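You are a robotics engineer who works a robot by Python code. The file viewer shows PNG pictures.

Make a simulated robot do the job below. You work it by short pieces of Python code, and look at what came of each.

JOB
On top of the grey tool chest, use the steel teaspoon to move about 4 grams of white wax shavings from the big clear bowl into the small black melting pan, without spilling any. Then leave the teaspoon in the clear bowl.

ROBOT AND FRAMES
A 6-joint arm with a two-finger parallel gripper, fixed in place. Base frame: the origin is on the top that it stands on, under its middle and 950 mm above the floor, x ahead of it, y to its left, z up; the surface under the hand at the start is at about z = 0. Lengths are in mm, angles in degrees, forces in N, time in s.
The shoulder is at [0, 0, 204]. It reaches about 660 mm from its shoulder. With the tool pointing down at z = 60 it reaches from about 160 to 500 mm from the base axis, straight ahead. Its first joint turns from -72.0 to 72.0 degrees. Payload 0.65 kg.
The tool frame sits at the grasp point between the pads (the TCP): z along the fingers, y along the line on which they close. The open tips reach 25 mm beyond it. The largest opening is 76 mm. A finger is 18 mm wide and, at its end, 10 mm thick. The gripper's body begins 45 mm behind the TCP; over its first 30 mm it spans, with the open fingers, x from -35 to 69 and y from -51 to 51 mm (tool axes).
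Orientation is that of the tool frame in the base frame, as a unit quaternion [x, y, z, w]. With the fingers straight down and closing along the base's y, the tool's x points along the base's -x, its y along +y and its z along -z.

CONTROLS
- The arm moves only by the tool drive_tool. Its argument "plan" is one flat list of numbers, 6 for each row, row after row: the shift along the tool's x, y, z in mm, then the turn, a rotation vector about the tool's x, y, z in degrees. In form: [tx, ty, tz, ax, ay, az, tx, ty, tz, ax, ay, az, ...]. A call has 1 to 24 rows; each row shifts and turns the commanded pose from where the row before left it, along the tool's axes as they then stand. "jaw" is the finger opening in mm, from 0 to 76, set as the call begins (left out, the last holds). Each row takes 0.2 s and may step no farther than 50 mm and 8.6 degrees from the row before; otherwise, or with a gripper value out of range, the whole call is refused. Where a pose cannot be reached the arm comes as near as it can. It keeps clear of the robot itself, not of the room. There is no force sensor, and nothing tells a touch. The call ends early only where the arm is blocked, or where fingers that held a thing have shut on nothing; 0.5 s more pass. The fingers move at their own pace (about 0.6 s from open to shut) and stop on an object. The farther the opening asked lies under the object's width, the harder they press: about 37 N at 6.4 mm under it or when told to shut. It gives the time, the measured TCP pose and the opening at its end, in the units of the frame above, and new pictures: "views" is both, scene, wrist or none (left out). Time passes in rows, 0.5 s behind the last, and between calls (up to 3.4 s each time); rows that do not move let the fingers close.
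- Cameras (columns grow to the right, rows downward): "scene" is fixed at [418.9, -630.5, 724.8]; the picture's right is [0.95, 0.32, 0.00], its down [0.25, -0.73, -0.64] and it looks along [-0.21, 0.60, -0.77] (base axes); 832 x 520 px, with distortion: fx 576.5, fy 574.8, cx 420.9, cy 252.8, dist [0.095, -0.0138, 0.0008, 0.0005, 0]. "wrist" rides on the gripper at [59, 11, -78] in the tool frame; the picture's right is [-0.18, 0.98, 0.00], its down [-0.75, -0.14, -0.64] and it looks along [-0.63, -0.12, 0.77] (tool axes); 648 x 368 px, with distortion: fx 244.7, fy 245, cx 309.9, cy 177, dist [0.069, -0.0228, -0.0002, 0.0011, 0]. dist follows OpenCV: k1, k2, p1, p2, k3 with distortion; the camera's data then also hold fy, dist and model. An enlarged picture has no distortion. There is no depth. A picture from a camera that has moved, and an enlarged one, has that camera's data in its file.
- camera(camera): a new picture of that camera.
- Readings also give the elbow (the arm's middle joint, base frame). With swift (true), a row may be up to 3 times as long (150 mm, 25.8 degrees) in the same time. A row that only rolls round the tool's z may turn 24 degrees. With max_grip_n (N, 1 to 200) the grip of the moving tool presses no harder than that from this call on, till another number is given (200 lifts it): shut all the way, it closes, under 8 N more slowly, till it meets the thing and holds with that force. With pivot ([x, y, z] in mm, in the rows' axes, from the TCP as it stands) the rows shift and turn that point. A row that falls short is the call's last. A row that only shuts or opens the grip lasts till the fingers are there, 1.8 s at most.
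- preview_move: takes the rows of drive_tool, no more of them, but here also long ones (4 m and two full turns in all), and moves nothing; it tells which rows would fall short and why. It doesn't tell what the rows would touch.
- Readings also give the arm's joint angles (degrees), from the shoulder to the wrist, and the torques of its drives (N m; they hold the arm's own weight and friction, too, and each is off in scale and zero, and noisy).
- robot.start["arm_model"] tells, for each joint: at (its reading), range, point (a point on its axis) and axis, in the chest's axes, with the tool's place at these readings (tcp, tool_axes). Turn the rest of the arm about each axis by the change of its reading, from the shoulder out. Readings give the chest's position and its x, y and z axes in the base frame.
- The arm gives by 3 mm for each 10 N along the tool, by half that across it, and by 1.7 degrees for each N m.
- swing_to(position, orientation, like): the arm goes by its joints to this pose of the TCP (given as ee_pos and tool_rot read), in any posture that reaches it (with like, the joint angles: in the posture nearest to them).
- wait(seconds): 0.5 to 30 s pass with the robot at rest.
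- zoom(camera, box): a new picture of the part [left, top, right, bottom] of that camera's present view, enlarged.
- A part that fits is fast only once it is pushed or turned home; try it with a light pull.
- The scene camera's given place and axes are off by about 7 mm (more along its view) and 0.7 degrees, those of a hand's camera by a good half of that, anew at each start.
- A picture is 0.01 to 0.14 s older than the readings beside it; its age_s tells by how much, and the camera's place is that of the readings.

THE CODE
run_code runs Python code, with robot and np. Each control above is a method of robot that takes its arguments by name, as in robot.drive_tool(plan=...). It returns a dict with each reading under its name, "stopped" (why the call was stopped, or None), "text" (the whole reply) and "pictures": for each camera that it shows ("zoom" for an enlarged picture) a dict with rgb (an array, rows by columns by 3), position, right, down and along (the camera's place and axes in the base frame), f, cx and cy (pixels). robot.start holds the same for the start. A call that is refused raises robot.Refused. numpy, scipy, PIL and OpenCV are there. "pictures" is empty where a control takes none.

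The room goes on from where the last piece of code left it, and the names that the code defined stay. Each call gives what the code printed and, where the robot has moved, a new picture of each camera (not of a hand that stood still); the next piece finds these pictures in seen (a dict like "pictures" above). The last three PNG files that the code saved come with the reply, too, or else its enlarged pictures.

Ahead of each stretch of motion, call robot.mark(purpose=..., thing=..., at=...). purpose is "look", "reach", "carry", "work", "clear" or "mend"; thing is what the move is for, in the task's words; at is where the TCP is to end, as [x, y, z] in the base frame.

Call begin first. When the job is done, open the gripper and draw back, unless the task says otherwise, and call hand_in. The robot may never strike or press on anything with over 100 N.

Request:
begin()

```text
The code runs in /workdir/runs/start0.
clock: 0.0
ee_pos: [257.1, -26.1, 224.9]
tool_rot: [0.0, 1.0, 0.0, 0.0]
opening: 76.2
joint angles: [5.8, -12.1, 0.0, 92.4, -0.1, 90.0, -5.8]
joint torques: [-0.05, -3.09, 0.36, -4.21, 0.02, 0.01, 0.02]
elbow: [-41.4, 3.6, 398.4]
chest position: [0.7, -0.7, 204.2]
chest axes: [[1.0, 0.0, 0.0], [0.0, 1.0, 0.0], [0.0, 0.0, 1.0]]
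at 0 s; pictures: scene, wrist
```

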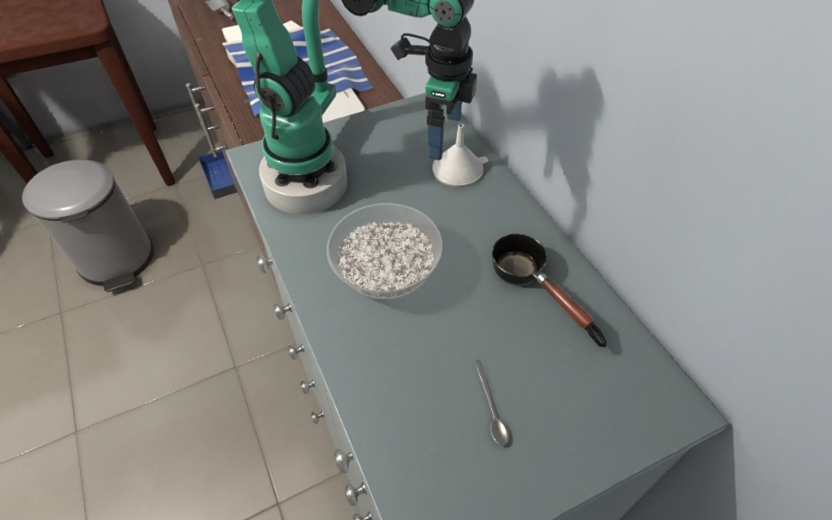

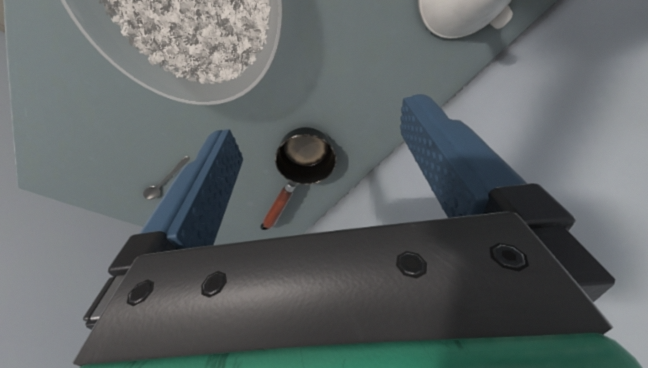

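```python
import json
from PIL import Image
print({k:v for k,v in robot.start.items() if k!='pictures'})
for k,p in robot.start['pictures'].items():
    print(k,{a:b for a,b in p.items() if a!='rgb'})
z1=robot.zoom(camera='scene',box=[430,345,560,460])
z2=robot.zoom(camera='scene',box=[315,190,455,310])
z3=robot.zoom(camera='scene',box=[475,220,625,360])
for z in (z1,z2,z3):
    p=z['pictures']['zoom'];print(p['rgb'].shape,{a:b for a,b in p.items() if a!='rgb'})
print(z1['text'])
```

```text
{'stopped': None, 'text': 'clock: 0.0\nee_pos: [257.1, -26.1, 224.9]\ntool_rot: [0.0, 1.0, 0.0, 0.0]\nopening: 76.2\njoint angles: [5.8, -12.1, 0.0, 92.4, -0.1, 90.0, -5.8]\njoint torques: [-0.05, -3.09, 0.36, -4.21, 0.02, 0.01, 0.02]\nelbow: [-41.4, 3.6, 398.4]\nchest position: [0.7, -0.7, 204.2]\nchest axes: [[1.0, 0.0, 0.0], [0.0, 1.0, 0.0], [0.0, 0.0, 1.0]]', 'clock': 0.0, 'ee_pos': [257.1, -26.1, 224.9], 'tool_rot': [0.0, 1.0, 0.0, 0.0], 'opening': 76.2, 'joint angles': [5.8, -12.1, 0.0, 92.4, -0.1, 90.0, -5.8], 'joint torques': [-0.05, -3.09, 0.36, -4.21, 0.02, 0.01, 0.02], 'elbow': [-41.4, 3.6, 398.4], 'chest position': [0.7, -0.7, 204.2], 'chest axes': [[1.0, 0.0, 0.0], [0.0, 1.0, 0.0], [0.0, 0.0, 1.0]], 'arm_model': {'at': [5.8, -12.08, 0.0, 92.36, -0.06, 89.96, -5.8], 'range': [[-69.0, 69.0], [-52.0, 84.0], [0.0, 0.0], [28.0, 167.0], [-164.0, 164.0], [-115.0, 115.0], [-172.0, 172.0]], 'point': [[0.0, 0.0, -104.0], [0.0, 0.0, 0.0], [-12.5, 1.3, 58.7], [-41.6, 4.2, 195.6], [157.2, -16.0, 187.3], [256.7, -26.1, 187.3], [256.7, -26.2, 128.3]], 'axis': [[0.0, 0.0, -1.0], [0.0, 0.0, 0.0], [0.0, 0.0, 0.0], [0.0, 0.0, 0.0], [0.9949, -0.1011, 0.0], [0.1011, 0.9949, -0.001], [0.0005, -0.0011, -1.0]], 'slides': [False, False, False, False, False, False, False], 'tcp': [256.7, -26.3,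 21.3], 'tool_axes': [[-1.0, 0.0002, -0.0005], [0.0002, 1.0, -0.0011], [0.0005, -0.0011, -1.0]]}}
scene {'position': array([ 418.9, -630.5,  724.8]), 'right': array([0.9462, 0.3237, 0.    ]), 'down': array([ 0.2501, -0.7309, -0.635 ]), 'along': array([-0.2056,  0.6008, -0.7725]), 'f': 576.5, 'cx': 420.9, 'cy': 252.8, 'fy': 574.8, 'dist': array([ 0.095 , -0.0138,  0.0008,  0.0005,  0.    ]), 'model': 'radial', 'age_s': 0.075}
wrist {'position': array([197.9, -15.9, 302.7]), 'right': array([ 0.1844,  0.9829, -0.0015]), 'down': array([ 0.7537, -0.1404,  0.6421]), 'along': array([ 0.6309, -0.1195, -0.7666]), 'f': 244.7, 'cx': 309.9, 'cy': 177.0, 'fy': 245.0, 'dist': array([ 0.069 , -0.0228, -0.0002,  0.0011,  0.    ]), 'model': 'radial', 'age_s': 0.044}
(518, 832, 3) {'position': array([ 418.9, -630.5,  724.8]), 'right': array([0.9462, 0.3237, 0.    ]), 'down': array([ 0.2501, -0.7309, -0.635 ]), 'along': array([-0.2056,  0.6008, -0.7725]), 'f': 2632.5, 'cx': 80.4, 'cy': -418.8, 'age_s': 0.075}
(518, 832, 3) {'position': array([ 418.9, -630.5,  724.8]), 'right': array([0.9462, 0.3237, 0.    ]), 'down': array([ 0.2501, -0.7309, -0.635 ]), 'along': array([-0.2056,  0.6008, -0.7725]), 'f': 2485.7, 'cx': 570.1, 'cy': 271.3, 'age_s': 0.075}
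(518, 832, 3) {'position': array([ 418.9, -630.5,  724.8]), 'right': array([0.9462, 0.3237, 0.    ]), 'down': array([ 0.2501, -0.7309, -0.635 ]), 'along': array([-0.2056,  0.6008, -0.7725]), 'f': 2137.0, 'cx': -57.6, 'cy': 121.7, 'age_s': 0.075}
4.57 times; it has an f, cx and cy of its own
at 0 s; pictures: 002_zoom.png, 003_zoom.png, 004_zoom.png
```

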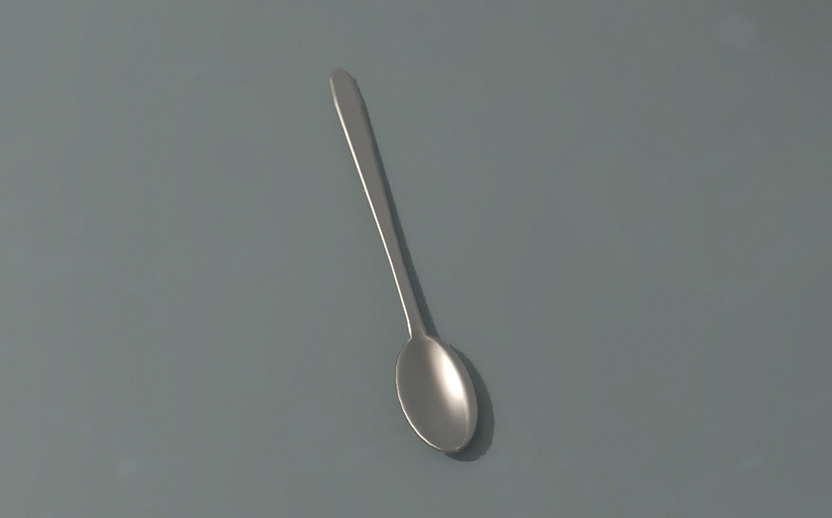

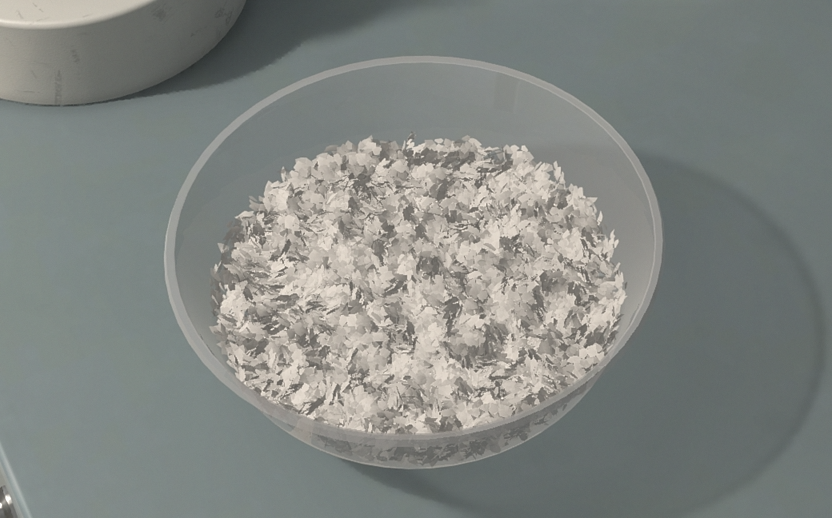

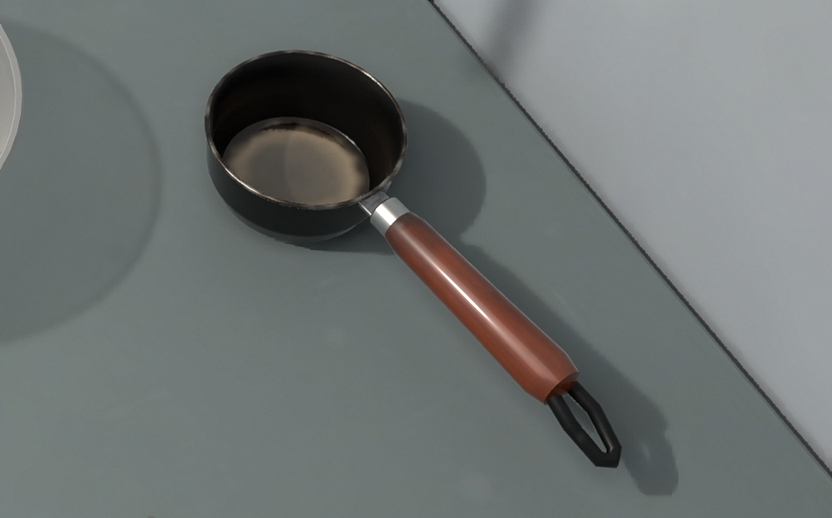

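```python
import cv2
from scipy.spatial.transform import Rotation as R
from scipy.optimize import least_squares
def ray(p,u,v):
    if 'dist' in p:
        K=np.array([[p['f'],0,p['cx']],[0,p.get('fy',p['f']),p['cy']],[0,0,1.]])
        x,y=cv2.undistortPoints(np.array([[[u,v]]],float),K,np.array(p['dist'],float))[0,0]
    else:
        x,y=(u-p['cx'])/p['f'],(v-p['cy'])/p['f']
    d=np.array(p['along'])+x*np.array(p['right'])+y*np.array(p['down'])
    return np.array(p['position'],float),d/np.linalg.norm(d)
def onz(p,u,v,z=0):
    o,d=ray(p,u,v);return o+d*(z-o[2])/d[2]
def proj(p,P):
    P=np.atleast_2d(P)-np.array(p['position'])
    c=np.stack([P@np.array(p['right']),P@np.array(p['down']),P@np.array(p['along'])],1)
    if 'dist' in p:
        K=np.array([[p['f'],0,p['cx']],[0,p.get('fy',p['f']),p['cy']],[0,0,1.]])
        return cv2.projectPoints(c,np.zeros(3),np.zeros(3),K,np.array(p['dist'],float))[0][:,0]
    return np.stack([c[:,0]/c[:,2]*p['f']+p['cx'],c[:,1]/c[:,2]*p['f']+p['cy']],1)
def tri(*obs):
    A=np.zeros((3,3));b=np.zeros(3);rs=[]
    for p,u,v in obs:
        o,d=ray(p,u,v);M=np.eye(3)-np.outer(d,d);A+=M;b+=M@o;rs.append((o,M))
    X=np.linalg.solve(A,b);return X,[round(float(np.linalg.norm(M@(X-o))),1) for o,M in rs]
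S1,S2,S3=[z['pictures']['zoom'] for z in (z1,z2,z3)]
np.set_printoptions(precision=2,suppress=True,linewidth=150)
for n,uv,z in [('hend',(339,69),3),('neck',(418,335),5),('tip',(452,451),8),('l',(397,385),8),('r',(477,400),8)]:
    print(n,onz(S1,*uv,z))
W1=robot.zoom(camera='wrist',box=[120,140,220,210])['pictures']['zoom']
W2=robot.zoom(camera='wrist',box=[40,0,300,140])['pictures']['zoom']
W3=robot.zoom(camera='wrist',box=[230,115,380,240])['pictures']['zoom']
```

```text
hend [ 365.13 -227.37    3.  ]
neck [ 409.36 -303.89    5.  ]
tip [ 426.63 -334.97    8.  ]
l [ 407.45 -321.53    8.  ]
r [ 429.79 -318.49    8.  ]
at 0 s; pictures: 005_zoom.png, 006_zoom.png, 007_zoom.png
```

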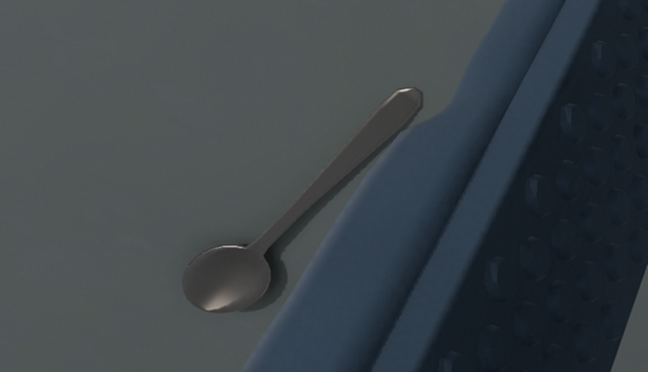

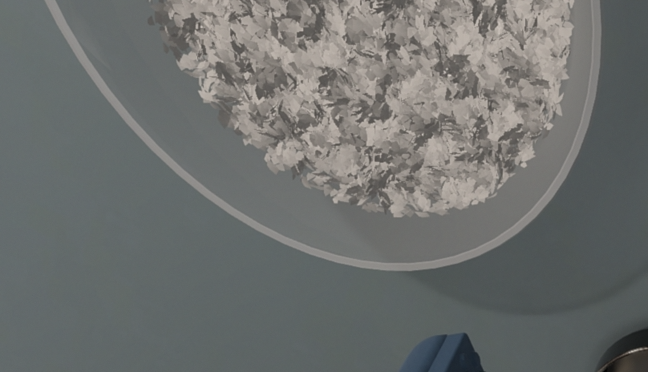

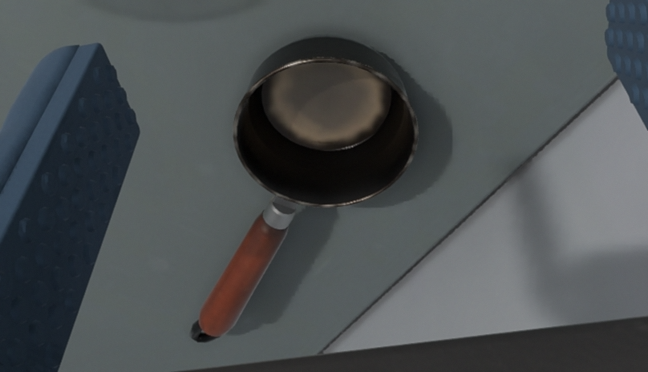

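```python
print('hend',tri((S1,339,69),(W1,417,89)))
print('neck',tri((S1,418,335),(W1,256,249)))
print('tip',tri((S1,452,451),(W1,196,305)))
def fitcircle(obs,x0):
    def res(x):
        r=[]
        for p,pts in obs:
            for u,v in pts:
                q=onz(p,u,v,x[2]);r.append(np.hypot(q[0]-x[0],q[1]-x[1])-x[3])
        return r
    s=least_squares(res,x0);return s.x,np.round(s.fun,1)
bowl_s=[(165,260),(420,56),(662,245),(300,80),(560,90),(200,158),(400,441),(200,358),(600,368),(630,155)]
bowl_w=[(46,0),(100,93),(200,195),(300,251),(400,271),(500,247),(570,172),(600,60)]
print(fitcircle([(S2,bowl_s),(W2,bowl_w)],[200,-120,70,85]))
pan_s=[(205,122),(300,50),(408,135),(315,209),(240,65),(380,80),(230,180)]
pan_w=[(234,130),(325,57),(418,130),(330,207),(262,185),(392,184)]
print(fitcircle([(S3,pan_s),(W3,pan_w)],[370,0,40,40]))
pan_s=[(295,117),(369,178),(224,155),(340,130),(250,125)]
pan_w=[(262,100),(325,151),(391,100),(285,138),(370,136)]
print(fitcircle([(S3,pan_s),(W3,pan_w)],[370,0,4,30]))
fl_s=[(212,295),(420,138),(626,290),(290,168),(560,172),(235,220),(605,220)]
fl_w=[(150,20),(205,100),(270,165),(340,203),(420,216),(500,190),(545,135),(570,50)]
print(fitcircle([(S2,fl_s),(W2,fl_w)],[200,-120,40,70]))
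print('pan handle end',tri((S3,610,465),(W3,198,338)))
sc=robot.start['pictures']['scene']
for uv in [(226,150),(731,425),(425,94),(380,519)]: print(onz(sc,*uv,0))
print('funnel',onz(sc,458,170,0))
# base
print([onz(sc,*uv,0) for uv in [(303,212),(270,200),(340,197)]])
```

```text
hend (array([ 367.86, -228.56,    7.87]), [2.8, 2.8])
neck (array([ 412.12, -304.2 ,    9.43]), [3.1, 3.1])
tip (array([ 429.19, -334.54,   10.85]), [3.0, 3.0])
(array([ 190.35, -122.79,   69.2 ,   86.7 ]), array([ 0.9,  0.4, -3.1,  1.4, -1.9,  0.8, -0.2,  1.7, -2.8, -4.3, -5.1, -1.7,  1.4,  2.9,  4. ,  4.3,  2.1, -1. ]))
(array([380.89, -56.8 ,  45.93,  41.18]), array([ 0.7,  1. , -0.3,  0.9,  0.7,  0.6,  2.6, -2.2, -2.5, -0.8,  0.3, -0.9, -0.2]))
(array([380.46, -56.8 ,  16.63,  30.44]), array([-0.9, -0.4,  0.9, -0.1,  0.2, -1. ,  0.8,  0.1,  0.1,  0.3]))
(array([ 190.95, -124.43,   40.54,   75.59]), array([-0.8, -1.3, -4. ,  2.9, -0.8,  1.9, -2.7, -3.5, -2.1,  1.3,  2.7,  3.4,  3.2,  0.9, -1.1]))
pan handle end (array([ 523.8 , -163.23,   27.81]), [1.6, 1.6])
[-202.13   52.14    0.  ]
[ 691.26 -208.02    0.  ]
[ 94.66 343.32   0.  ]
[ 310.93 -462.03    0.  ]
funnel [226.53 142.65   0.  ]
[array([  4.46, -46.19,   0.  ]), array([-62.41, -38.75,   0.  ]), array([49.57,  7.94,  0.  ])]
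at 0 s; pictures: none, as the robot has not moved
```

```python
S4=robot.zoom(camera='scene',box=[240,130,370,220])['pictures']['zoom']
S5=robot.zoom(camera='scene',box=[380,80,510,170])['pictures']['zoom']
S6=robot.zoom(camera='scene',box=[340,0,540,170])['pictures']['zoom']
print(proj(S4,[[0,0,0],[0,0,30]]))
print(proj(S5,[[257.1,-26.1-38,200],[257.1,-26.1+38,200]]))
```

```text
[[455.35 364.71]
 [440.93 293.65]]
[[406.82 477.72]
 [499.52 281.01]]
at 0 s; pictures: 008_zoom.png, 009_zoom.png, 010_zoom.png
```

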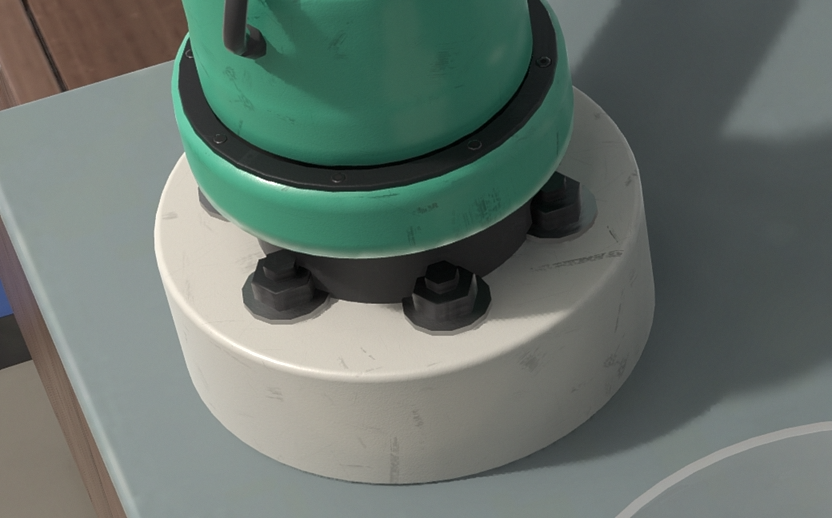

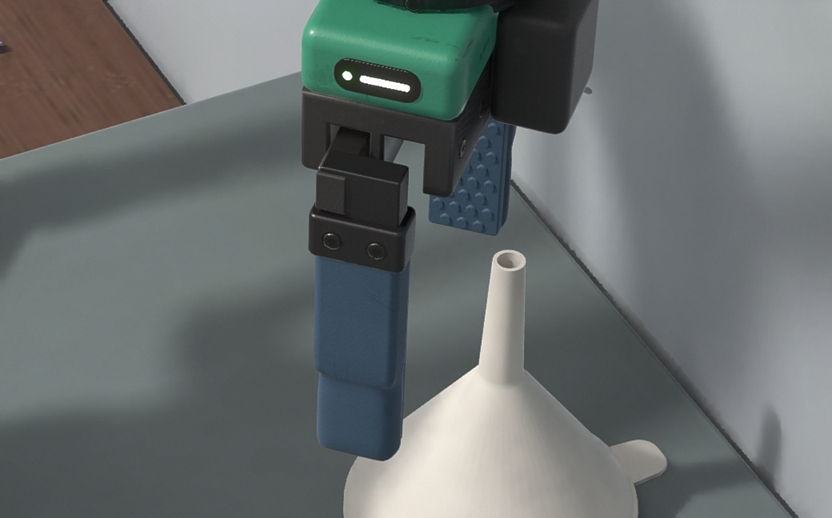

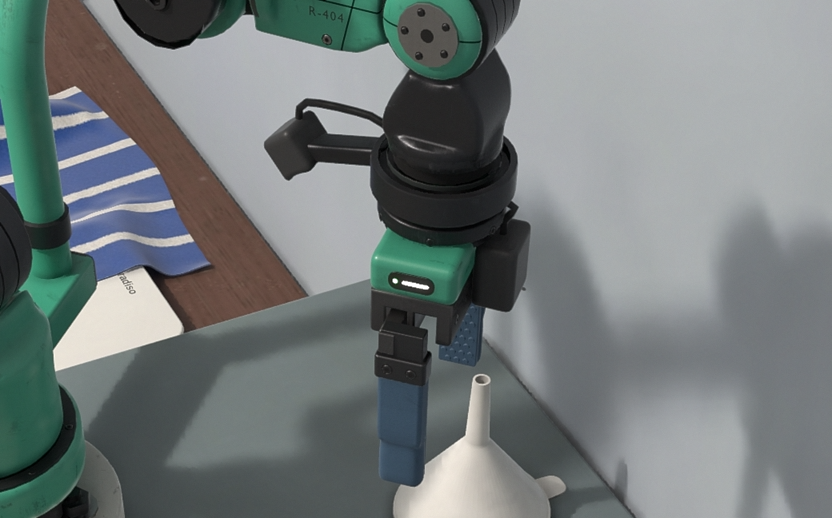

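```python
W4=robot.zoom(camera='wrist',box=[180,110,280,180])['pictures']['zoom']
W5=robot.zoom(camera='wrist',box=[370,80,480,160])['pictures']['zoom']
tcp=np.array([257.1,-26.1,224.9])
print(proj(W4,[tcp+[-9,-38,-25],tcp+[9,-38,-25]]))
print(proj(W5,[tcp+[-9,38,-25],tcp+[9,38,-25]]))
print(proj(S5,[tcp+[-9,38,-25],tcp+[9,38,-25],tcp+[-9,-48,-25],tcp+[9,-48,-25]]))
print(proj(S6,[[198,-15,303]]))
base_s=[(190,378),(230,432),(300,471),(390,485),(480,474),(560,440),(620,388),(652,325)]
def res(x): return [np.hypot(*(onz(S4,u,v,0)[:2]-x[:2]))-x[2] for u,v in base_s]
s=least_squares(res,[0,0,70]);print(s.x,s.fun)
```

```text
[[318.27 114.84]
 [390.4  275.55]]
[[190.3  104.71]
 [184.72 269.65]]
[[464.5  273.83]
 [534.65 288.89]
 [356.72 497.11]
 [431.06 514.25]]
[[333.77 201.38]]
[-19.74  16.36  72.69] [ 0.34 -0.39 -0.17 -0.01  0.35  0.12 -0.26  0.  ]
at 0 s; pictures: 011_zoom.png, 012_zoom.png
```

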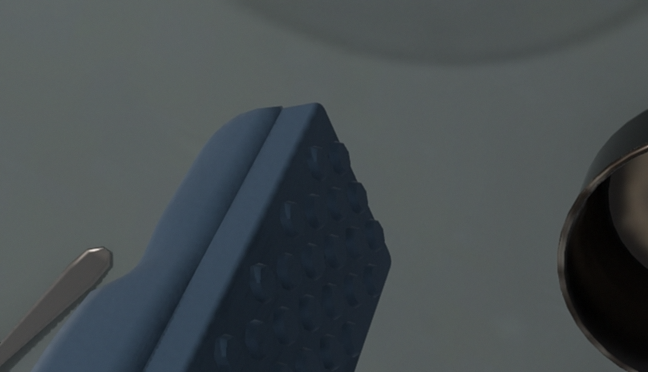

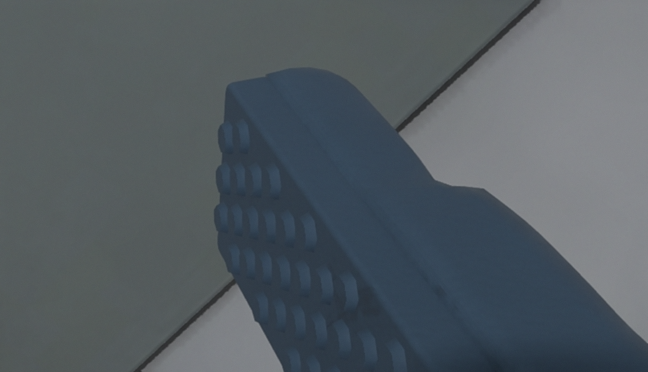

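```python
def corr(p,c):
    # c: 3 shift (camera axes), 3 rot (deg, camera axes)
    M=np.stack([p['right'],p['down'],p['along']],1).astype(float)
    q={k:v for k,v in p.items()}
    q['position']=np.array(p['position'])+M@c[:3]
    M2=M@R.from_rotvec(np.radians(c[3:6])).as_matrix()
    q['right'],q['down'],q['along']=M2[:,0],M2[:,1],M2[:,2]
    return q
def isS(p): return abs(p['position'][2]-724.8)<1
def perr(p,uv,X):
    o,d=ray(p,*uv);e=(X-o)-d*((X-o)@d)
    return [e@p['right'],e@p['down'],e@p['along']]
known=[(S5,(429,222),tcp+[-9,38.5,-25],.7),(S5,(499,237),tcp+[9,38.5,-25],.7),(S5,(355,455),tcp+[0,-48,-24],1.),
       (W4,(320,101),tcp+[-9,-39,-25],.7),(W4,(391,258),tcp+[9,-39,-25],.7),(W5,(229,82),tcp+[-9,39,-25],.7),(W5,(219,250),tcp+[9,39,-25],.7)]
pts={'hend':([(S1,(339,69)),(W1,(417,89))],[372,-235,2],(2,1.)),
     'neck':([(S1,(418,335)),(W1,(256,249))],[415,-310,5],(5,2)),
     'tip':([(S1,(452,451)),(W1,(196,305))],[432,-340,8],(8,3))}
circs={'bowl':([(S2,bowl_s),(W2,bowl_w)],[195,-128,69,87]),
       'pan':([(S3,[(205,122),(300,50),(408,135),(315,209),(240,65),(380,80)]),(W3,[(234,130),(325,57),(418,130),(330,207),(262,185),(392,184)])],[385,-60,44,41])}
def BA():
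    x0=np.concatenate([np.zeros(12),[72]]+[v[1] for v in pts.values()]+[v[1] for v in circs.values()]).astype(float)
    def res(x):
        cs,cw=x[:6],x[6:12];cache={}
        def C(p):
            if id(p) not in cache: cache[id(p)]=corr(p,cs if isS(p) else cw)
            return cache[id(p)]
        r=list(cs/np.array([5,5,8,.5,.5,.5]))+list(cw/np.array([2.5,2.5,4,.3,.3,.3]))
        for p,uv,X,s in known: r+=list(np.array(perr(C(p),uv,X))/s)
        r+=[(np.hypot(*onz(C(S4),u,v,0)[:2])-x[12])/.8 for u,v in base_s]
        i=13
        for k,(obs,_,zp) in pts.items():
            X=x[i:i+3];i+=3
            for p,uv in obs: r+=list(np.array(perr(C(p),uv,X))/.7)
            if zp: r.append((X[2]-zp[0])/zp[1])
        for k,(obs,_) in circs.items():
            X=x[i:i+4];i+=4
            for p,uvs in obs:
                for u,v in uvs: r.append((np.hypot(*(onz(C(p),u,v,X[2])[:2]-X[:2]))-X[3])/1.)
        return r
    s=least_squares(res,x0);x=s.x;out={};i=13
    for k in pts: out[k]=x[i:i+3];i+=3
    for k in circs: out[k]=x[i:i+4];i+=4
    print('cs',x[:6],'cw',x[6:12],'rms',np.sqrt(np.mean(s.fun**2)),'max',np.abs(s.fun).max())
    for k,v in out.items(): print(k,v)
    return x[:6],x[6:12],out
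cs,cw,G=BA()
def C(p): return corr(p,cs if isS(p) else cw)
print('bed',fitcircle([(C(S2),fl_s),(C(W2),fl_w)],[200,-120,40,70]))
print('panfloor',fitcircle([(C(S3),pan_s),(C(W3),pan_w)],[370,0,4,30]))
d=G['tip']-G['hend'];print(np.linalg.norm(d),np.degrees(np.arctan2(d[1],d[0])))
robot.zoom(camera='wrist',box=[140,0,248,61]);robot.zoom(camera='scene',box=[345,230,425,280])
```

```text
cs [ 6.21  0.73  1.45 -0.77  0.24 -0.19] cw [-1.56  0.96  1.35 -0.25 -0.07 -0.11] rms 0.4152572785527843 max 1.5418036882979875
hend [ 377.82 -235.63    1.54]
neck [ 422.1  -311.65    4.92]
tip [ 439.11 -342.03    7.15]
bowl [ 200.88 -129.62   61.48   85.53]
pan [392.57 -60.45  35.68  41.66]
bed (array([ 201.37, -130.37,   33.77,   73.31]), array([-1. , -2.1,  0.3,  1.2,  0.9,  0.7,  0.4,  0.7, -0.6,  0.3, -0.1, -0.4, -0. , -0.5,  0.3]))
panfloor (array([392.41, -60.88,   4.88,  31.07]), array([-0.4, -0.1, -0.1,  0.8, -0. ,  0.2, -0. ,  0.2,  0.1, -0.5]))
122.91441580032965 -60.05509066965303
at 0 s; pictures: 013_zoom.png, 014_zoom.png
```

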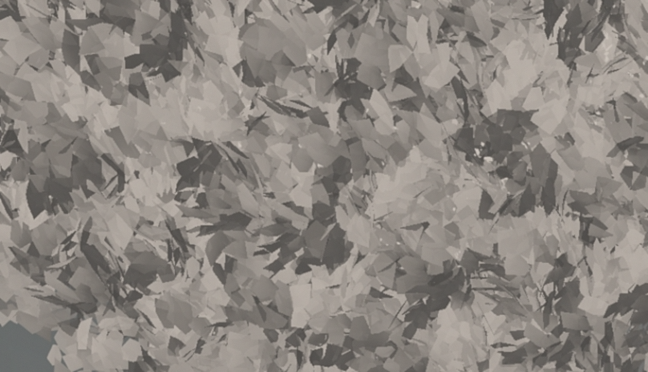

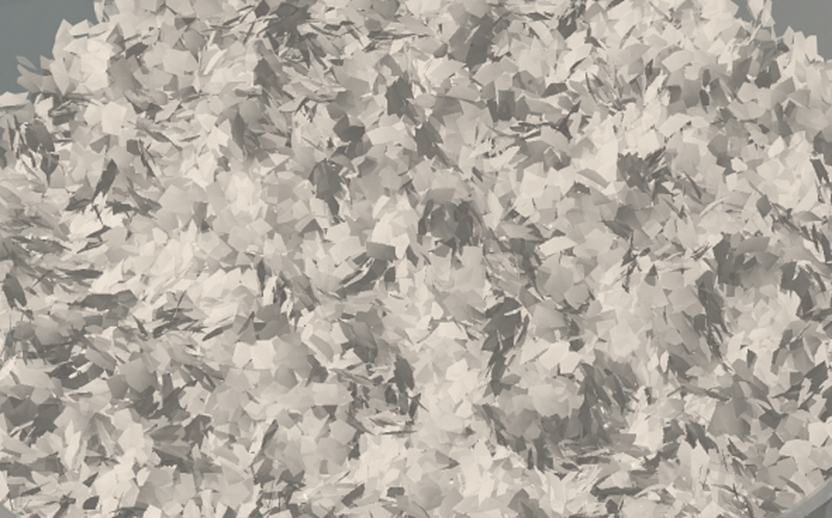

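```python
from scipy.spatial.transform import Slerp
R0=R.from_quat([0,1,0,0])
def ori(head,pitch=0,roll=0):
    # head: azimuth of handle->tip; pitch>0: tip down
    return R.from_euler('ZYX',[head,pitch,roll],degrees=True)*R0
cmd=[np.array(robot.start['ee_pos'],float),R.from_quat(robot.start['tool_rot'])]
def rows(poses,start=None):
    p,r=start or cmd;out=[]
    for P,Q in poses:
        out.append(np.concatenate([r.inv().apply(np.array(P)-p),(r.inv()*Q).as_rotvec(degrees=True)]));p,r=np.array(P,float),Q
    return np.array(out)
def preview(poses): return robot.preview_move(plan=[float(v) for v in rows(poses).ravel()])['text']
def go(poses,**kw):
    global cmd,last
    rw=rows(poses)
    last=robot.drive_tool(plan=[float(v) for v in rw.ravel()],**kw)
    cmd=[np.array(poses[-1][0],float),poses[-1][1]]
    e=(cmd[1].inv()*R.from_quat(last['tool_rot'])).as_rotvec(degrees=True)
    print('t',last['clock'],'stopped',last['stopped'],'pos',last['ee_pos'],'err',np.array(last['ee_pos'])-cmd[0],e,'open',last['opening'],'q',last['joint angles'],'tq',last['joint torques'])
    return last
TIP=np.array([-106,0,18.5])
def tippose(P,head,pitch=0,roll=0,pt=None):
    Q=ori(head,pitch,roll);return (np.array(P,float)-Q.apply(TIP if pt is None else pt),Q)
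B=G['bowl'][:2];PN=G['pan'][:2]
for h in (-60,-75,-90,-105,-120):
    u=np.array([np.cos(np.radians(h)),np.sin(np.radians(h))])
    ps=[tippose([*(B+0*u),40],h,45),tippose([*(B+25*u),15],h,35),tippose([*(B+50*u),45],h,0),tippose([*(B+50*u),80],h,0),tippose([*(PN+12*u),50],h,0),tippose([*(PN+5*u),25],h,60),tippose([*(PN+5*u),25],h,75)]
    print(h,preview(ps))
```

```text
-60 would fall short: row 1, 2, 6, 7 (row 1: joint 5 at its end (1 is at the shoulder); short by 53.0 mm and 29.0 degrees; no clear posture reaches the last pose from here; it does with the tool turned by [-16.0, -15.0, -20.0] degrees about the base axes)
-75 would fall short: row 1, 2, 6, 7 (row 1: joint 5 at its end (1 is at the shoulder); short by 39.0 mm and 26.0 degrees; no clear posture reaches the last pose from here; it does with the tool turned by [22.0, 0.0, -20.0] degrees about the base axes)
-90 would fall short: row 1, 7 (row 1: joint 5 at its end (1 is at the shoulder); short by 21.0 mm and 16.0 degrees; no clear posture reaches the last pose from here; it does with the tool turned by [11.0, -3.0, -10.0] degrees about the base axes)
-105 every row is in reach
-120 every row is in reach
at 0 s; pictures: scene, wrist
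```

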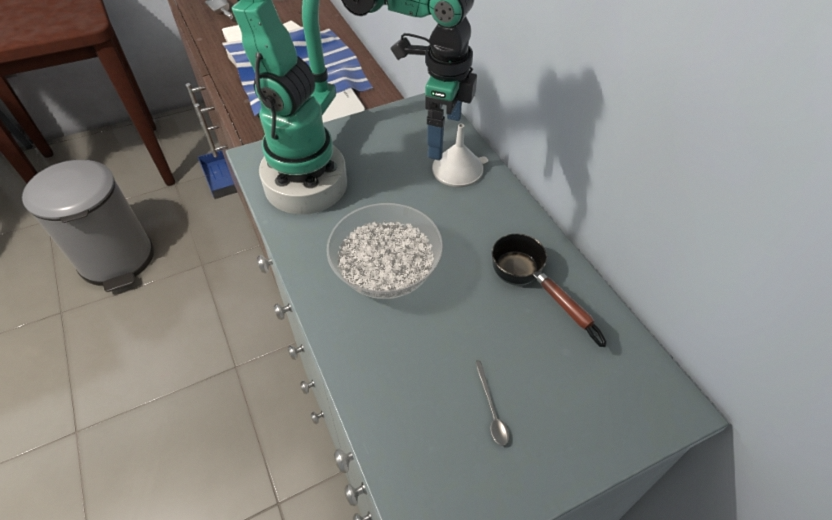

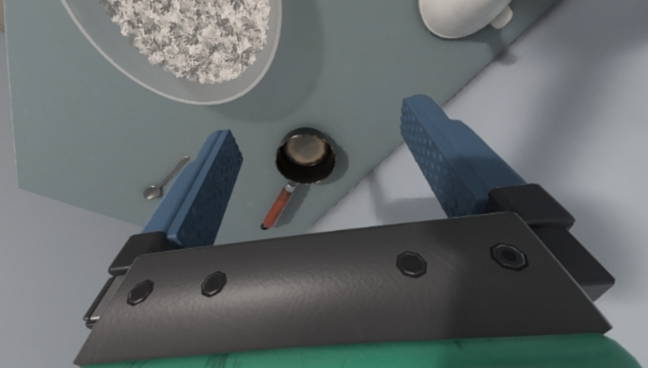

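```python
def ease(n,ramp=0.3):
    t=(np.arange(2000)+.5)/2000
    v=np.minimum(1,np.minimum(t,1-t)/ramp);v=np.sin(v*np.pi/2)
    s=np.concatenate([[0],np.cumsum(v)]);s/=s[-1]
    return np.interp(np.arange(1,n+1)/n,np.linspace(0,1,2001),s)
def bez(ps,s):
    ps=[np.array(p,float) for p in ps]
    while len(ps)>1: ps=[a+(b-a)*s for a,b in zip(ps[:-1],ps[1:])]
    return ps[0]
def U(h): return np.array([np.cos(np.radians(h)),np.sin(np.radians(h)),0])
gp=G['hend']+17*U(-60);gp[2]=62
p0=cmd[0].copy()
poses=[(bez([p0,[gp[0]-10,gp[1]+18,170],gp],s),ori(-60*s)) for s in ease(11)]
print(np.linalg.norm(rows(poses)[:,:3],axis=1).max(),np.linalg.norm(rows(poses)[:,3:],axis=1).max(),preview(poses))
robot.mark(purpose='reach',thing='steel teaspoon',at=[float(gp[0]),float(gp[1]),25.5])
go(poses,jaw=30)
W6=robot.zoom(camera='wrist',box=[210,90,430,300])['pictures']['zoom']
S7=robot.zoom(camera='scene',box=[420,300,560,390])['pictures']['zoom']
```

```text
45.72069587345939 6.975372067468823 every row is in reach
t 2.6 stopped None pos [385.6, -250.6, 62.4] err [-0.72 -0.25  0.4 ] [ 0.06  0.1  -0.16] open 30.3 q [33.1, 60.3, 0.0, 111.9, 0.0, 90.0, 26.7] tq [0.25, -9.43, 0.27, -3.85, 0.09, 0.08, 0.01]
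at 3 s; pictures: scene, wrist, 023_zoom.png, 024_zoom.png
```

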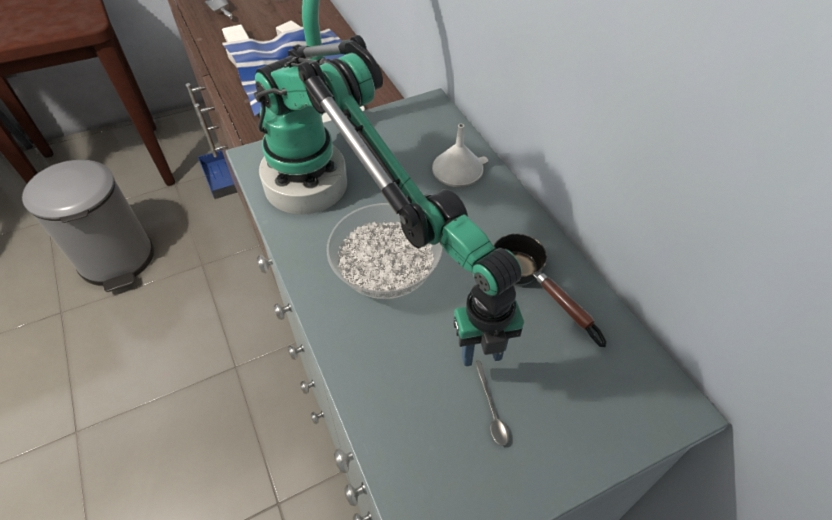

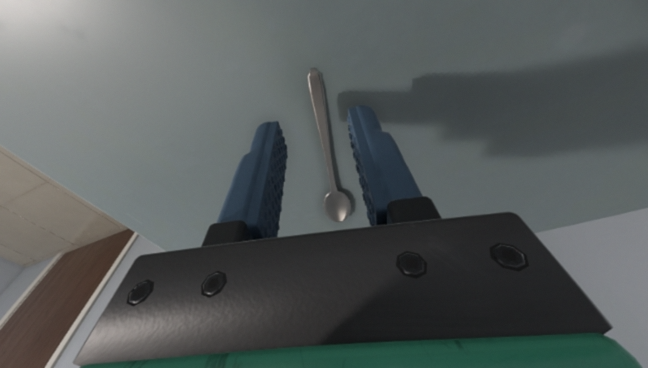

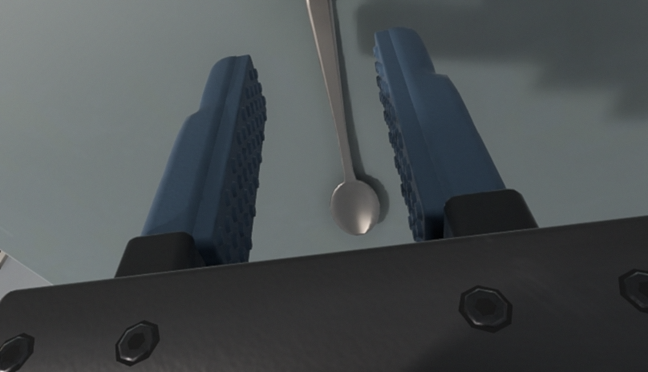

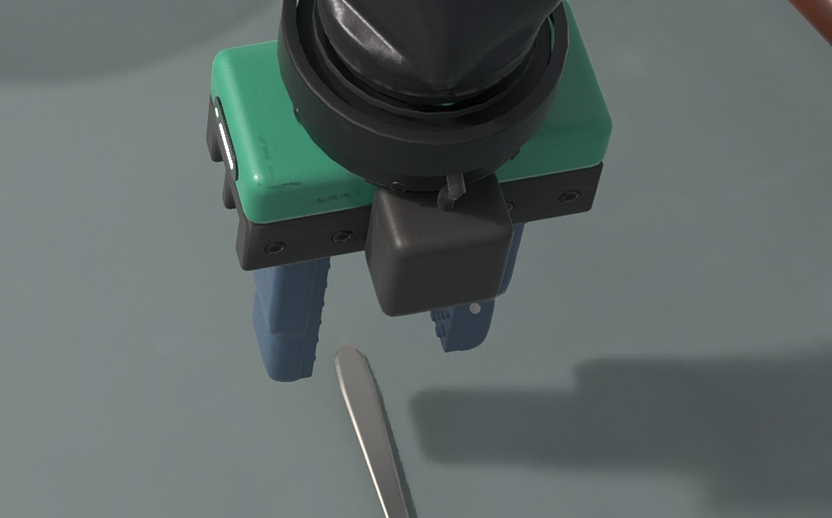

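```python
W7=robot.zoom(camera='wrist',box=[260,60,380,128])['pictures']['zoom']
W8=robot.zoom(camera='wrist',box=[282,170,390,231])['pictures']['zoom']
print(proj(C(W7),G['hend']),proj(C(W8),[G['neck'],G['tip']]))
P1=np.array(last['ee_pos']);Q1=R.from_quat(last['tool_rot'])
print(proj(C(S7),[P1+Q1.apply([-9,-16,25]),P1+Q1.apply([-9,16,25])]))
S8=robot.zoom(camera='scene',box=[470,405,530,455])['pictures']['zoom']
print(proj(C(S8),[G['neck'],G['tip']]))
```

```text
[[262.26  39.02]] [[293.89 124.17]
 [323.97 315.47]]
[[315.67 381.46]
 [450.85 357.26]]
[[371.42 147.45]
 [448.73 415.16]]
at 3 s; pictures: 026_zoom.png, 027_zoom.png, 028_zoom.png
```

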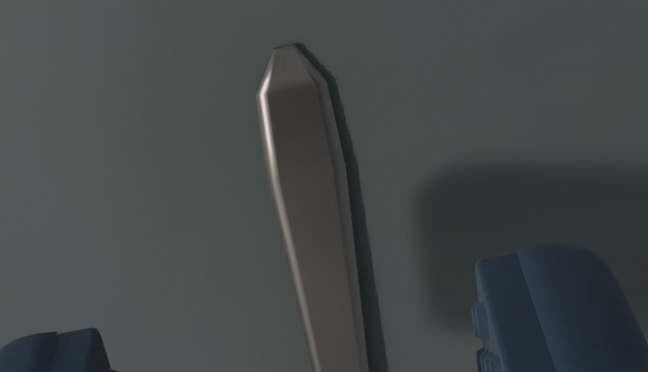

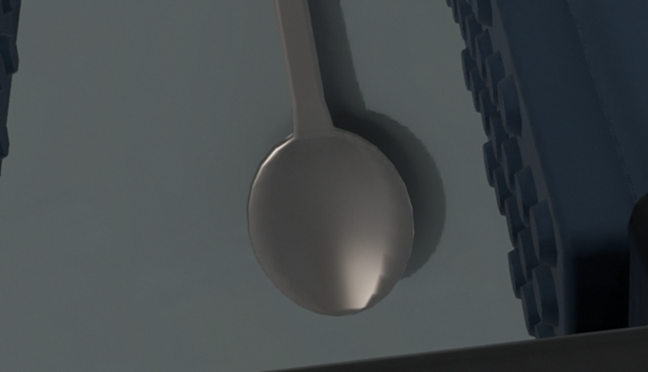

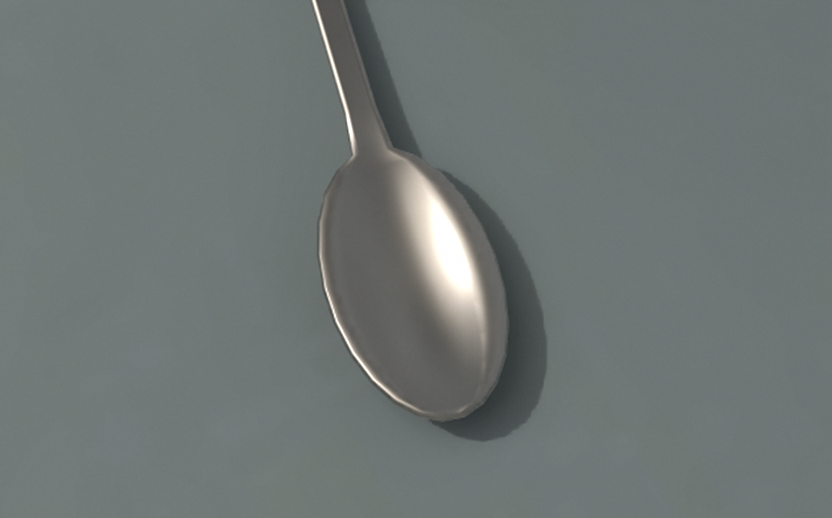

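```python
known+=[(S7,(312,376),P1+Q1.apply([-9,-16,25]),.8),(S7,(445,351),P1+Q1.apply([-9,16,25]),.8),
        (W7,(96,328),P1+Q1.apply([9,-16,25]),.7),(W7,(476,259),P1+Q1.apply([9,16,25]),.7)]
pts['hend'][0].append((W7,(286,44)));pts['neck'][0].append((W8,(315,131)));pts['tip'][0].append((W8,(345,314)))
cs,cw,G=BA()
d=G['tip']-G['hend'];print(np.linalg.norm(d),np.degrees(np.arctan2(d[1],d[0])))
# without height priors
sv={k:v for k,v in pts.items()}
for k in pts: pts[k]=(pts[k][0],pts[k][1],None)
BA();pts=sv
for uv in [(257,95),(328,85),(267,170),(345,160),(311,370),(369,370)]:
    X=onz(C(W7),*uv,2);print(uv,ori(-60).inv().apply(X-G['hend']))
for uv in [(247,215),(414,225)]:
    X=onz(C(W8),*uv,7);print(uv,ori(-60).inv().apply(X-G['hend']))
# shadow of tip, table height
print(tri((C(S7),414,392),(C(W7),428,180)))
print('panfloor',fitcircle([(C(S3),pan_s),(C(W3),pan_w)],[370,0,4,30])[0])
print('bed',fitcircle([(C(S2),fl_s),(C(W2),fl_w)],[200,-120,40,70])[0])
print(tri((C(S7),577,364),(C(seen['wrist']),413,78)))
```

```text
cs [ 6.32  2.88 -1.07 -0.66  0.28 -0.38] cw [-2.6   0.02  1.15 -0.55  0.16 -0.14] rms 0.5585826962979111 max 1.8326150061176991
hend [ 379.48 -235.67    1.26]
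neck [ 424.3  -312.02    4.75]
tip [ 441.5  -342.22    6.61]
bowl [ 201.51 -129.88   60.92   85.73]
pan [393.67 -60.24  35.75  41.81]
123.4050767278179 -59.79670637690499
cs [ 6.03  2.51 -1.66 -0.7   0.3  -0.36] cw [-2.63  0.03  1.28 -0.5   0.19 -0.13] rms 0.5524696695042454 max 1.6715651221386496
hend [ 379.59 -235.76    0.22]
neck [ 424.39 -312.13    4.2 ]
tip [ 441.62 -342.37    6.01]
bowl [ 201.4  -129.82   60.62   85.79]
pan [393.74 -60.11  35.28  41.84]
(257, 95) [-3.9  -3.4  -0.74]
(328, 85) [-4.21  3.76 -0.74]
(267, 170) [-11.6   -3.8   -0.74]
(345, 160) [-12.02   4.35  -0.74]
(311, 370) [-35.61  -3.05  -0.74]
(369, 370) [-36.82   3.55  -0.74]
(247, 215) [-100.25   -9.28   -5.74]
(414, 225) [-106.1    11.96   -5.74]
(array([ 398.33, -243.03,    1.74]), [0.0, 0.0])
panfloor [393.59 -60.65   5.07  31.12]
bed [ 202.15 -130.57   33.5    73.34]
(array([ 433.3 , -222.59,    0.81]), [0.5, 0.5])
at 3 s; pictures: none, as the robot has not moved
```

```python
gp=G['hend']+16*U(-59.8)+np.array([.6,.3,0]);gp[2]=24.9
p0=cmd[0].copy()
robot.mark(purpose='reach',thing='steel teaspoon',at=[float(v) for v in gp])
go([(p0+(gp-p0)*s,ori(-60)) for s in (0.2,0.55,0.82,0.95,1.0)],jaw=22)
W9=robot.zoom(camera='wrist',box=[260,90,380,170])['pictures']['zoom']
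S9=robot.zoom(camera='scene',box=[430,330,550,405])['pictures']['zoom']
```

```text
t 3.9 stopped None pos [387.2, -249.7, 25.3] err [-0.93 -0.5   0.4 ] [ 0.06  0.1  -0.16] open 22.0 q [32.9, 66.7, 0.0, 117.2, 0.0, 90.0, 27.0] tq [-0.04, -9.33, 0.28, -3.78, 0.05, 0.02, 0.05]
at 4 s; pictures: scene, wrist, 030_zoom.png, 031_zoom.png
```

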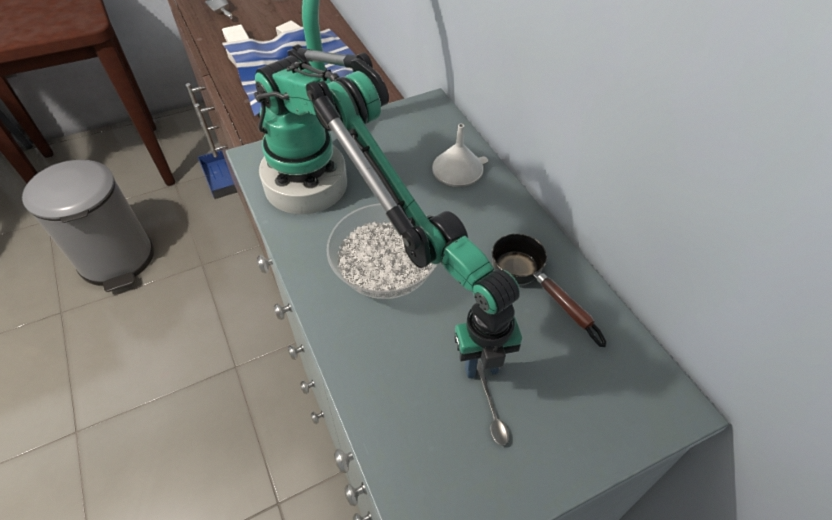

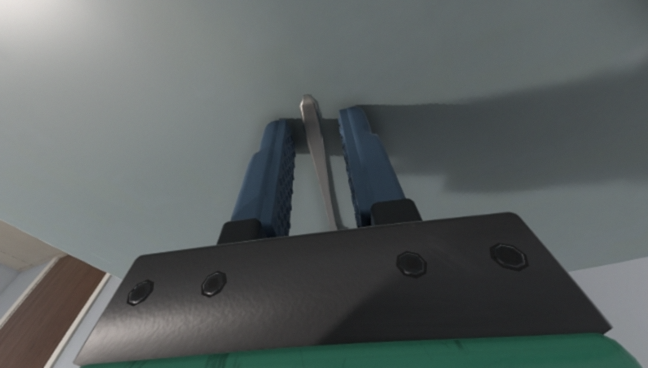

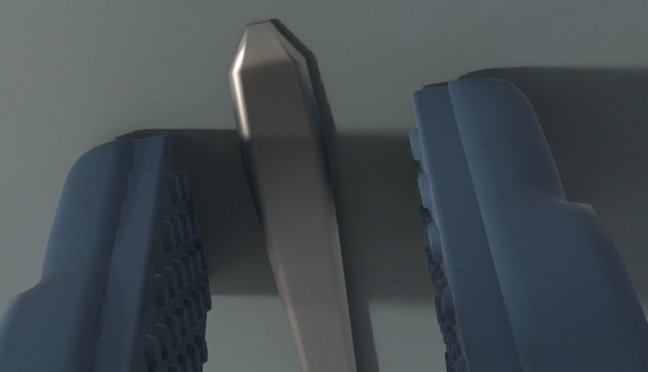

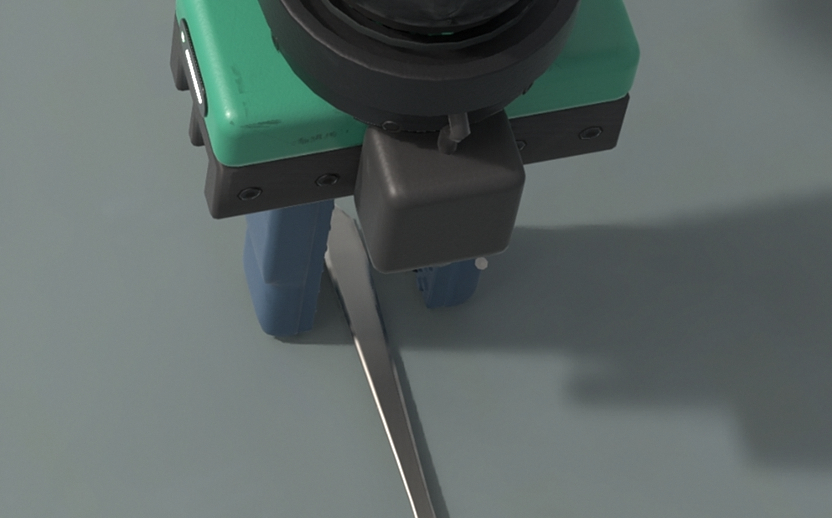

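```python
a=W9['rgb'].astype(float)
crop=lambda a,b,k: cv2.resize(np.clip(a[b[1]:b[3],b[0]:b[2]]*2.2,0,255).astype(np.uint8),None,fx=k,fy=k,interpolation=cv2.INTER_CUBIC)
Image.fromarray(np.vstack([crop(a,(70,110,230,170),6),crop(a,(390,50,550,110),6)])).save('tips.png')
Image.fromarray(crop(S9['rgb']*0.7,(240,280,500,370),4)).save('tips2.png')
P2=np.array(last['ee_pos']);Q2=R.from_quat(last['tool_rot'])
L=np.array([39,12.3,-38.])/38
for dz in (0,.5,1,1.5,2):
    X=[P2+Q2.apply(t)+L*dz for t in ([9,-12,25],[9,12,25])]
    Y=[P2+Q2.apply(t)+L*dz for t in ([-9,-12,25],[-9,12,25])]
    print(dz,proj(C(W9),X).ravel(),proj(C(S9),Y).ravel())
```

```text
0 [157.   120.31 407.37  77.04] [302.89 330.24 420.19 309.33]
0.5 [163.04 118.09 412.65  74.92] [305.42 331.47 422.65 310.56]
1 [169.04 115.89 417.89  72.82] [307.94 332.7  425.1  311.8 ]
1.5 [174.99 113.71 423.1   70.74] [310.46 333.93 427.55 313.04]
2 [180.9  111.54 428.26  68.66] [312.97 335.16 430.   314.27]
at 4 s; pictures: tips.png, tips2.png
```

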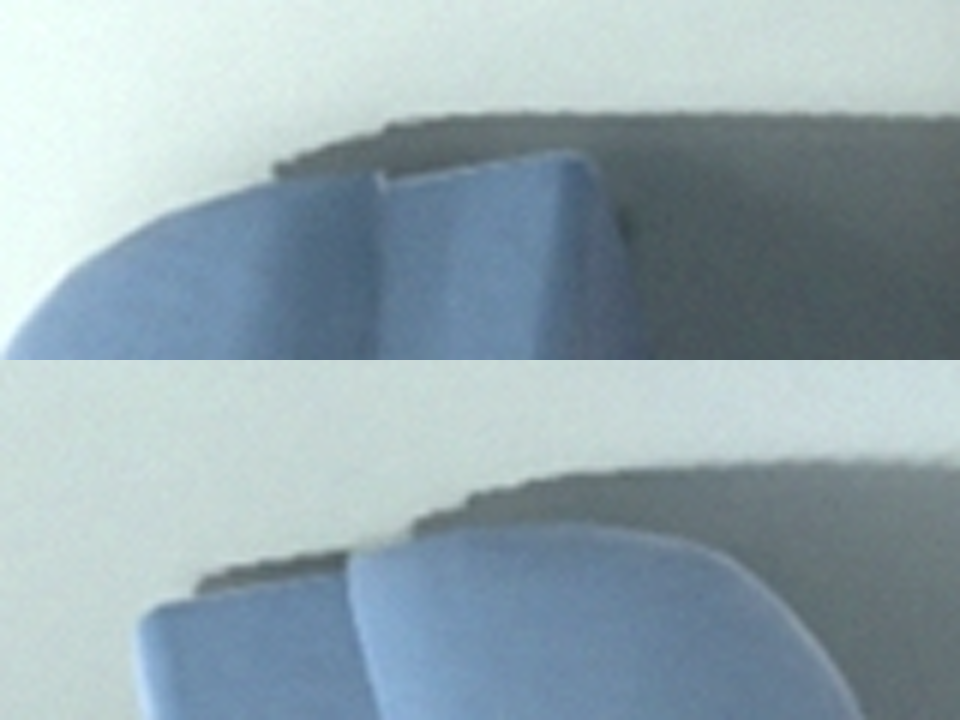

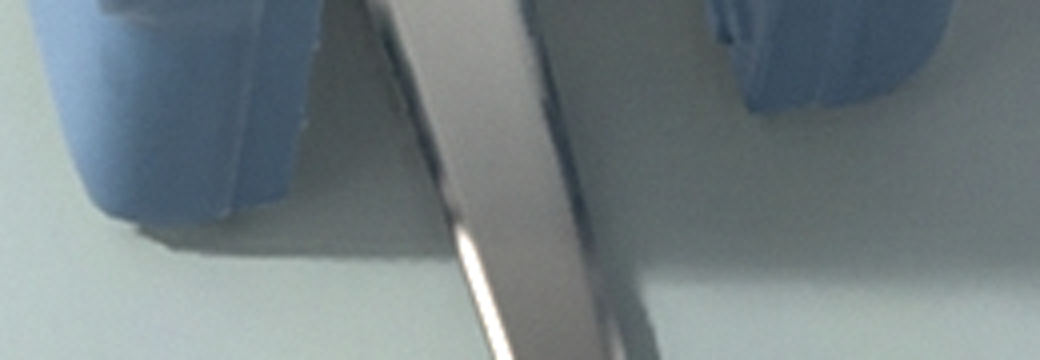

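```python
gp2=gp+np.array([0,0,-0.8])
robot.mark(purpose='reach',thing='steel teaspoon',at=[float(v) for v in gp2])
go([(gp2,ori(-60))])
go([(gp2,ori(-60))],jaw=0)
W10=robot.zoom(camera='wrist',box=[260,90,380,170])['pictures']['zoom']
S10=robot.zoom(camera='scene',box=[430,345,560,460])['pictures']['zoom']
```

```text
t 4.4 stopped None pos [387.8, -249.7, 26.1] err [-0.33 -0.5   2.  ] [ 0.06  0.1  -0.16] open 22.0 q [32.8, 66.8, 0.0, 117.3, 0.0, 90.0, 27.0] tq [-0.03, -9.85, 0.34, -3.9, 0.03, 0.02, 0.01]
t 5.1 stopped None pos [387.8, -249.7, 26.1] err [-0.33 -0.5   2.  ] [ 0.06  0.1  -0.16] open 6.8 q [32.8, 66.8, 0.0, 117.3, 0.0, 90.0, 27.0] tq [0.01, -9.44, 0.28, -4.0, 0.04, 0.03, 0.02]
at 5 s; pictures: scene, wrist, 035_zoom.png, 036_zoom.png
```

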